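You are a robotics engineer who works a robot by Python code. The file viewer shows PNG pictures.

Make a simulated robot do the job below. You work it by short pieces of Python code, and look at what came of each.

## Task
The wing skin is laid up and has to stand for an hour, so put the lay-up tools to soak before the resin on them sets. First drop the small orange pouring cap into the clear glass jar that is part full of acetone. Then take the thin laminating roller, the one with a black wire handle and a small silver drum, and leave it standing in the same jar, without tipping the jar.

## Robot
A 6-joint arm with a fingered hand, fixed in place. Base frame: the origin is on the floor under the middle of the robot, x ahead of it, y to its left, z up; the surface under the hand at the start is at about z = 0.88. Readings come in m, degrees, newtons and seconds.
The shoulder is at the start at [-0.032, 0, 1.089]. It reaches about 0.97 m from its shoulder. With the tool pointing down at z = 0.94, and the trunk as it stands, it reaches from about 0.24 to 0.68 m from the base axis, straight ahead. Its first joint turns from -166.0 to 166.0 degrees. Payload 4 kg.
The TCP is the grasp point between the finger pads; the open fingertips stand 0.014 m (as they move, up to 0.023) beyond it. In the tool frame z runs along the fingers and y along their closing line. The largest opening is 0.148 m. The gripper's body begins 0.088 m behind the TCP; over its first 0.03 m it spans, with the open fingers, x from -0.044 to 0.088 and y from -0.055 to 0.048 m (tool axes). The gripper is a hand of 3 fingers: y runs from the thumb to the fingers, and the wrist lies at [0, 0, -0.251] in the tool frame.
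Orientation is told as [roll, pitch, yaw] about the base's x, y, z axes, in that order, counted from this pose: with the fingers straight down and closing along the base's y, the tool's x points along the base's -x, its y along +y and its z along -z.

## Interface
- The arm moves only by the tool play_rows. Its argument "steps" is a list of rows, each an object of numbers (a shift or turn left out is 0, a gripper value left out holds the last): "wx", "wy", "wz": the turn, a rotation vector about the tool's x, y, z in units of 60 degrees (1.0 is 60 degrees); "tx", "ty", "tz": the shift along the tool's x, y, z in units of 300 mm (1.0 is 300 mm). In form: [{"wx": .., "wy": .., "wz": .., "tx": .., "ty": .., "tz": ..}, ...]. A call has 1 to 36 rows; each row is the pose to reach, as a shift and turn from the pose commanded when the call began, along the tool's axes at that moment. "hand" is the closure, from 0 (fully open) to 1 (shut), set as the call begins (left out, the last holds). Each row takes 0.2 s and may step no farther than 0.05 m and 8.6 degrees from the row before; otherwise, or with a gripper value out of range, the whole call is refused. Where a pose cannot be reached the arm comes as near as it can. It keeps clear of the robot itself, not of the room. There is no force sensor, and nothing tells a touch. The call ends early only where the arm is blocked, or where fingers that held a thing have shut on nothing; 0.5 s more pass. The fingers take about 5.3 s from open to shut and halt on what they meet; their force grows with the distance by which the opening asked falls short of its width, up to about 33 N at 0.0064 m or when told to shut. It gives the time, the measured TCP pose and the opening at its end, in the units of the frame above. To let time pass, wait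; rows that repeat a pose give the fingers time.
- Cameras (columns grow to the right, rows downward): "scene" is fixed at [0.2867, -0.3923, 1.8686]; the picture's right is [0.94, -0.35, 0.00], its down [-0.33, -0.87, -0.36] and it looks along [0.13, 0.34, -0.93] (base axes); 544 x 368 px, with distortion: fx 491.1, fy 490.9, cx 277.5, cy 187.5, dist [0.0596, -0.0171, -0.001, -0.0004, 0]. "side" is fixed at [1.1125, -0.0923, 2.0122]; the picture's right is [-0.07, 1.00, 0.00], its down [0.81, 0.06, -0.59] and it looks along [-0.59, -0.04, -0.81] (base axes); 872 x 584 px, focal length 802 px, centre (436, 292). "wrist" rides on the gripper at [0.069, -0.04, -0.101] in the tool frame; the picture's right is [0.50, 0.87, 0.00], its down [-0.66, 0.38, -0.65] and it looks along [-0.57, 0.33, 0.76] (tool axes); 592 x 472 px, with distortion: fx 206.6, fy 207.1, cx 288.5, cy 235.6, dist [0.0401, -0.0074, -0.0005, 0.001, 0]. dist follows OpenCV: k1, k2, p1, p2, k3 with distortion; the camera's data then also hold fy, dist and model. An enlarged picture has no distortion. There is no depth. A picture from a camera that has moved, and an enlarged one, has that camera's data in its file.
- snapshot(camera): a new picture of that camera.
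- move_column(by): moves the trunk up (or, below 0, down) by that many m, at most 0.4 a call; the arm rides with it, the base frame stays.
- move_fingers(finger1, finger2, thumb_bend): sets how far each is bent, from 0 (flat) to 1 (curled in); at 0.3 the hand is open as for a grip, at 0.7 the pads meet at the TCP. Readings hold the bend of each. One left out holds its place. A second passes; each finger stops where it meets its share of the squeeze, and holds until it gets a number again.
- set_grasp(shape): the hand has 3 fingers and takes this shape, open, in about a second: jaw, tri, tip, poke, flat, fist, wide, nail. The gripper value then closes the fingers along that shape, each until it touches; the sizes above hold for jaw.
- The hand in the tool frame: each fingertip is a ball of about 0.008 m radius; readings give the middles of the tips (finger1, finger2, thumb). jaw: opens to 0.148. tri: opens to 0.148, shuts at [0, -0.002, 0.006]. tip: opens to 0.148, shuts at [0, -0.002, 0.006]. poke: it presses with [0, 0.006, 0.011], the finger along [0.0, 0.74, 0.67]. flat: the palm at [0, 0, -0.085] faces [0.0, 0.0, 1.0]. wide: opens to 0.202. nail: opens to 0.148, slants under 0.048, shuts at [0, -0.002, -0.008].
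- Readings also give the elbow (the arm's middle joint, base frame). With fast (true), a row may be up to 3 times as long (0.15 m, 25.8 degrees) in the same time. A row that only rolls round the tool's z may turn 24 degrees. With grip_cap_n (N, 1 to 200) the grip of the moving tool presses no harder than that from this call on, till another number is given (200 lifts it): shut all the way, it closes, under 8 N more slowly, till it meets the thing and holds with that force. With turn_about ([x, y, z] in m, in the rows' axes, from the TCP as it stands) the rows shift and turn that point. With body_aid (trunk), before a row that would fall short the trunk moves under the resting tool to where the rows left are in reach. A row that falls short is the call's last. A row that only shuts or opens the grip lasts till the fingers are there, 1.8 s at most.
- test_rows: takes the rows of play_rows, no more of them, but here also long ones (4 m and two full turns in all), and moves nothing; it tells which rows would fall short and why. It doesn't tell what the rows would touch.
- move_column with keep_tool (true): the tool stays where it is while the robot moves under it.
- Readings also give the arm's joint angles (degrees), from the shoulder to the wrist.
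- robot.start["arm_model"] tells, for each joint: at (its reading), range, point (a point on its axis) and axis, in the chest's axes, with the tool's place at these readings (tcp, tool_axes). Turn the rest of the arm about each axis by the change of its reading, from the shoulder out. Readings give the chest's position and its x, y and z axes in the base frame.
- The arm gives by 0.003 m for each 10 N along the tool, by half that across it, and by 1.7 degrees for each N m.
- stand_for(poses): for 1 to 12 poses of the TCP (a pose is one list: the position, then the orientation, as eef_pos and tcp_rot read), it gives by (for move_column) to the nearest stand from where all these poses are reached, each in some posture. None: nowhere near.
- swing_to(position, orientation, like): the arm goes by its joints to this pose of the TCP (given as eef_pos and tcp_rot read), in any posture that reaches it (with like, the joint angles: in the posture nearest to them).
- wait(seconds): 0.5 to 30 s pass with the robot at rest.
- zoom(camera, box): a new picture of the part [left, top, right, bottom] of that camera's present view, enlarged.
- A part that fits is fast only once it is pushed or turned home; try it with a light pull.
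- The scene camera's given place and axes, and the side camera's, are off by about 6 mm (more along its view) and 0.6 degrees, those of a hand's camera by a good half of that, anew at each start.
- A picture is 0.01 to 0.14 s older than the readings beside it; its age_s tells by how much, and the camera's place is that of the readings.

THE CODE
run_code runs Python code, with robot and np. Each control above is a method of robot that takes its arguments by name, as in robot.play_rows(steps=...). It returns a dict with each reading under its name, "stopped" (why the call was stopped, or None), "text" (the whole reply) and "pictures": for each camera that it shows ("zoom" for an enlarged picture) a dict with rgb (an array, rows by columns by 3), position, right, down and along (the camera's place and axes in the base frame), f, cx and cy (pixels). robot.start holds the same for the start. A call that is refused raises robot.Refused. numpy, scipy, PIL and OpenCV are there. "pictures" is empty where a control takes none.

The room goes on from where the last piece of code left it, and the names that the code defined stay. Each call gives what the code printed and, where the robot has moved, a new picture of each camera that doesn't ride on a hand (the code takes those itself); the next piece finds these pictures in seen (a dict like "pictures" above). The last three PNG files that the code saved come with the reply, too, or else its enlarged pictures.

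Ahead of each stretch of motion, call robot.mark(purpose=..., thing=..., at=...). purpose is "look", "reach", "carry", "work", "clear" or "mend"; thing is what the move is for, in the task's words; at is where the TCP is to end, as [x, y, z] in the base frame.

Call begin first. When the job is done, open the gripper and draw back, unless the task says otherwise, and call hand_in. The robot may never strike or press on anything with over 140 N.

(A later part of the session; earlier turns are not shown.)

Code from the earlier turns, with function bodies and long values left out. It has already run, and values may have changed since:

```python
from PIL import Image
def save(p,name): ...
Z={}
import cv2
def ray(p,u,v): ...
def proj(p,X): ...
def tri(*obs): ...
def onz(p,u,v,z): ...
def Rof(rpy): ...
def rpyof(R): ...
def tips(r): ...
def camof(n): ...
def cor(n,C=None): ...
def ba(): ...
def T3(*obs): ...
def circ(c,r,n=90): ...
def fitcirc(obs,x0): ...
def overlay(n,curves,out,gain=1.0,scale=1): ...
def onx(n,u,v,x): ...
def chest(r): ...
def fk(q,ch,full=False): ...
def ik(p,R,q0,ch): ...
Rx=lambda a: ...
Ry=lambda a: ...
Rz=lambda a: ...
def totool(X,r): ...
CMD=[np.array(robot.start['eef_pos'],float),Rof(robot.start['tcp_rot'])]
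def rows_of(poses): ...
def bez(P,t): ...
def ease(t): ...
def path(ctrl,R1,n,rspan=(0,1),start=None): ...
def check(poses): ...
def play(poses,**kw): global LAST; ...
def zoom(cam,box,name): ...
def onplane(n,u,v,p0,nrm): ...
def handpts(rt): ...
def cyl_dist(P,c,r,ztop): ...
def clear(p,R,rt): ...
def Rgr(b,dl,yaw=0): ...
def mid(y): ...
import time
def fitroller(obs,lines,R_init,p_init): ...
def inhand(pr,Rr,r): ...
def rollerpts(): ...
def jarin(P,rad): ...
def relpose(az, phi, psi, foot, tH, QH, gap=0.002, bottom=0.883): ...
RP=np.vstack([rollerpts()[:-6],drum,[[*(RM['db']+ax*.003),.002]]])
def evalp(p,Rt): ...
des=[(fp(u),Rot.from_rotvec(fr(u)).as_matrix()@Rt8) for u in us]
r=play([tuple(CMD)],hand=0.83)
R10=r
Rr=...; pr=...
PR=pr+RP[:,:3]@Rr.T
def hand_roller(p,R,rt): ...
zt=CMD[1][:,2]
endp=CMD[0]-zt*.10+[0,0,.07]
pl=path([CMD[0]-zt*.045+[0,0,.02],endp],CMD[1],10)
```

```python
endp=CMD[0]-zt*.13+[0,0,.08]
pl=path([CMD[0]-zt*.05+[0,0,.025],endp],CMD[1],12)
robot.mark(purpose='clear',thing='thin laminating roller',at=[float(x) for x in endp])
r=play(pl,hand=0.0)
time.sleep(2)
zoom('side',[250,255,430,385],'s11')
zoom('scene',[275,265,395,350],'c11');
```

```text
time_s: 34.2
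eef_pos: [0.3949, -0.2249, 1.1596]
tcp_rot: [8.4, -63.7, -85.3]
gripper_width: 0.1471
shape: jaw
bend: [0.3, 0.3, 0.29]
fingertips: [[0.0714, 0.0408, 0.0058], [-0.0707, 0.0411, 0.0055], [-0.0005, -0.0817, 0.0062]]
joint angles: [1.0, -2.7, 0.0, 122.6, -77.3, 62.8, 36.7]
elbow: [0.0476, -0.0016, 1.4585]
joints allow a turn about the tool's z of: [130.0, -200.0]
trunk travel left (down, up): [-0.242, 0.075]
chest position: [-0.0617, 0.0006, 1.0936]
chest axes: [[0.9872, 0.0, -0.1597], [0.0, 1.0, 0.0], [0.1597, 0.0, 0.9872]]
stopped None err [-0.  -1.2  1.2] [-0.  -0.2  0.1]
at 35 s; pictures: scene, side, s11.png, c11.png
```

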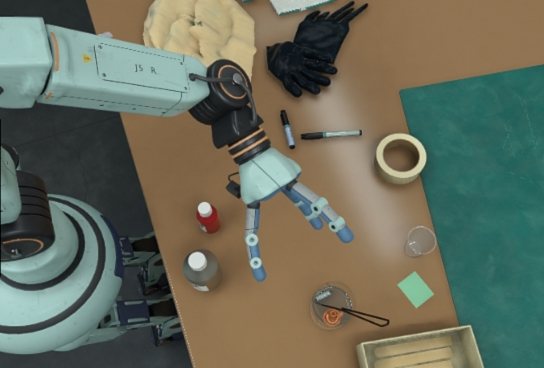

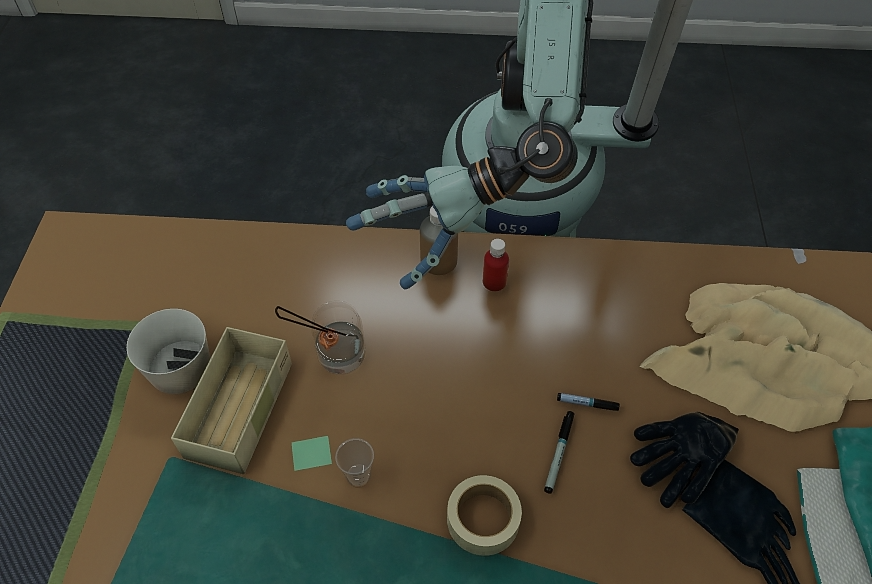

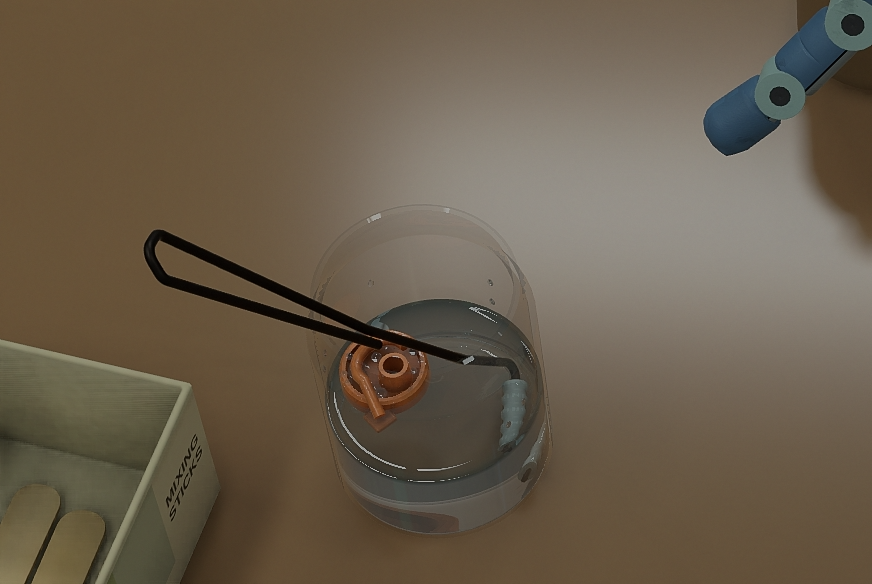

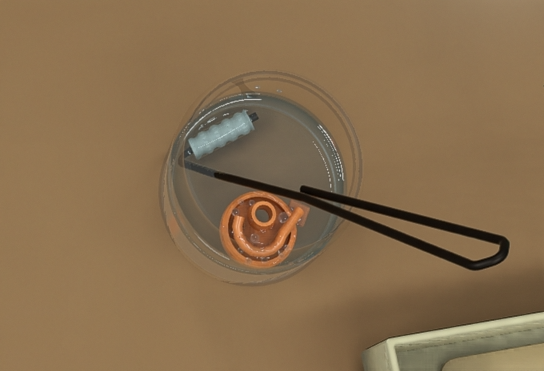

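```python
robot.wait(seconds=2)
zoom('side',[290,270,480,400],'s_jarF'); zoom('scene',[285,275,380,339],'c_jarF')
zoom('side',[250,255,430,385],'s12'); zoom('scene',[275,265,395,350],'c12')
print('change over wait',np.abs(cv2.GaussianBlur(Z['c12']['rgb'].astype(float)-Z['c11']['rgb'],(7,7),0)).max())
a=T3(('s11',148,243),('c11',506,252))[0]; b=T3(('s11',381,344),('c11',301,189))[0]; d=a-b; print(a,b,'lean',np.degrees(np.arccos(d[2]/np.linalg.norm(d))))
Image.fromarray(np.hstack([Z['s_jar']['rgb'][:,:600],Z['s_jarF']['rgb'][:,:600]])).save('cmp1.png')
Image.fromarray(np.hstack([Z['c_jar']['rgb'],Z['c_jarF']['rgb']])).save('cmp2.png')
sF=robot.snapshot(camera='side')['pictures']['side']['rgb']
Image.fromarray(np.clip(np.abs(sF.astype(int)-Z['side0']['rgb'])*4,0,255).astype(np.uint8)).save('diff.png')
```

```text
change over wait 79.509033203125
[ 0.4781 -0.3682  1.076 ] [ 0.4381 -0.313   0.9623] lean 30.944930368741975
at 37 s; pictures: scene, side, cmp1.png, cmp2.png, diff.png
```

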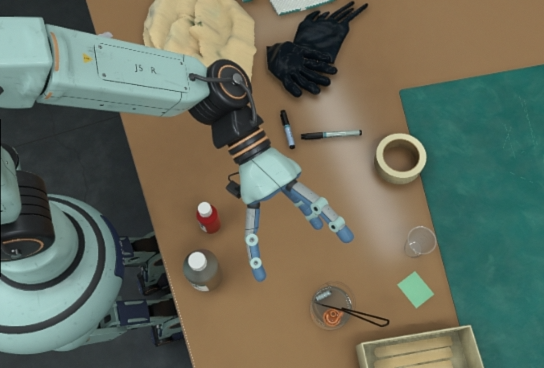

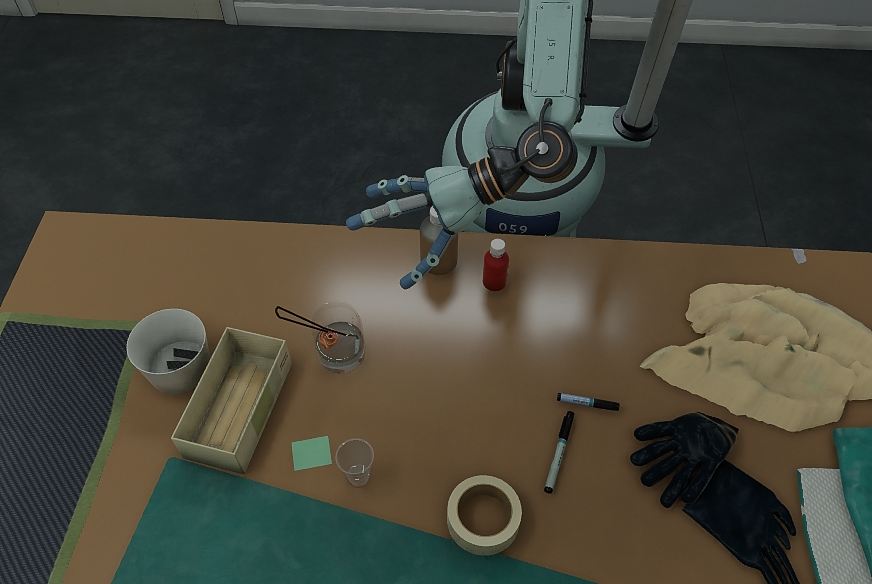

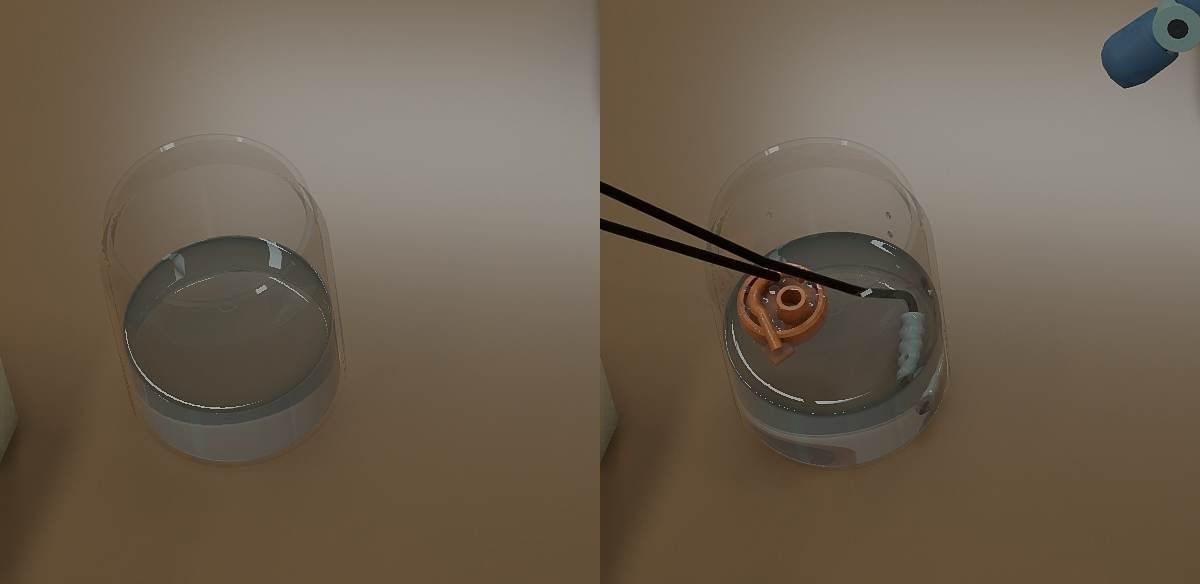

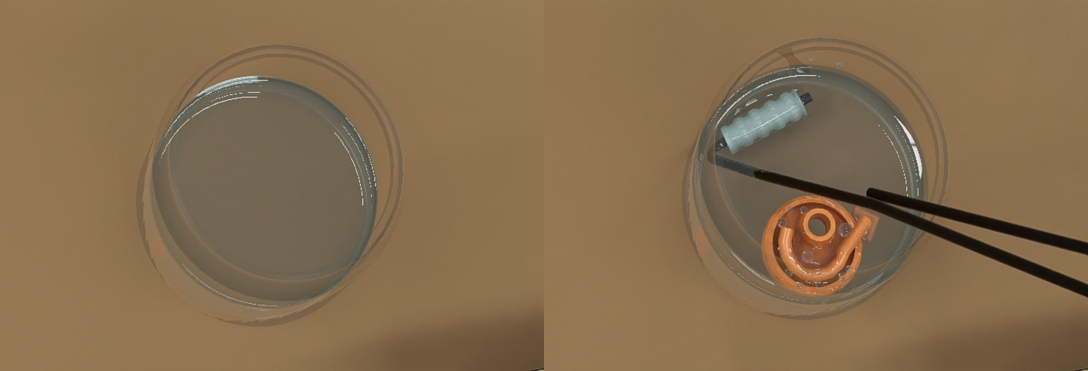

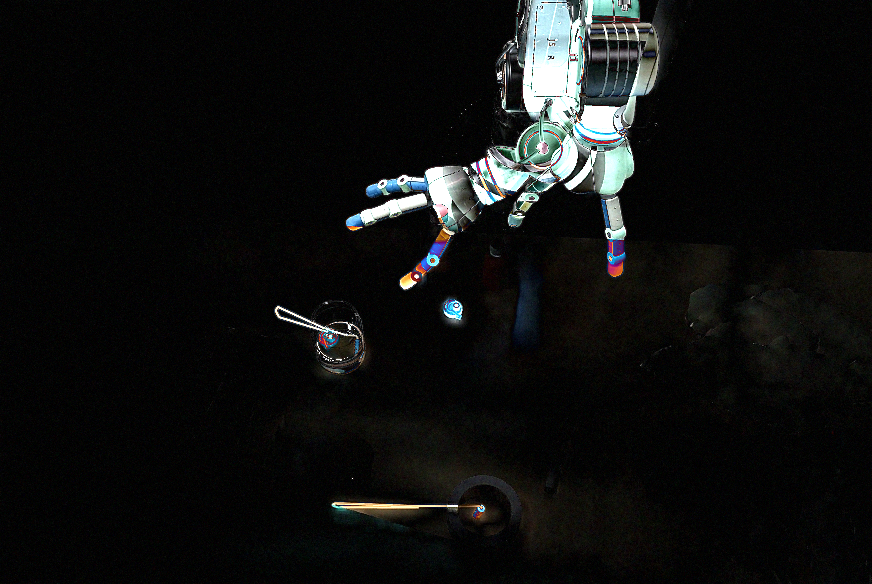

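```python
d=np.clip(np.abs(Z['c12']['rgb'].astype(int)-Z['c11']['rgb'])*4,0,255).astype(np.uint8)
Image.fromarray(np.hstack([Z['c11']['rgb'][:,130:],Z['c12']['rgb'][:,130:],d[:,130:]])).save('cmp3.png')
```

```text
at 37 s; pictures: cmp3.png
```

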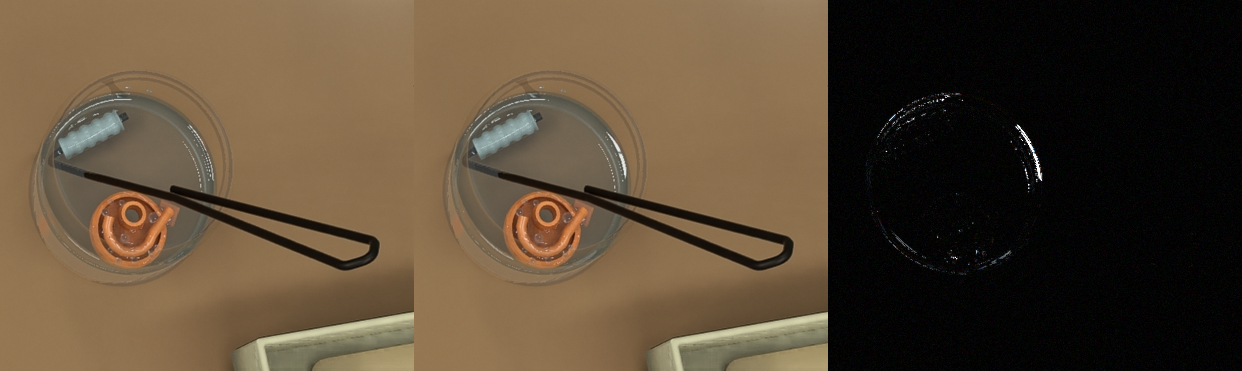

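Request:
hand_in()

```text
Handed in.
```

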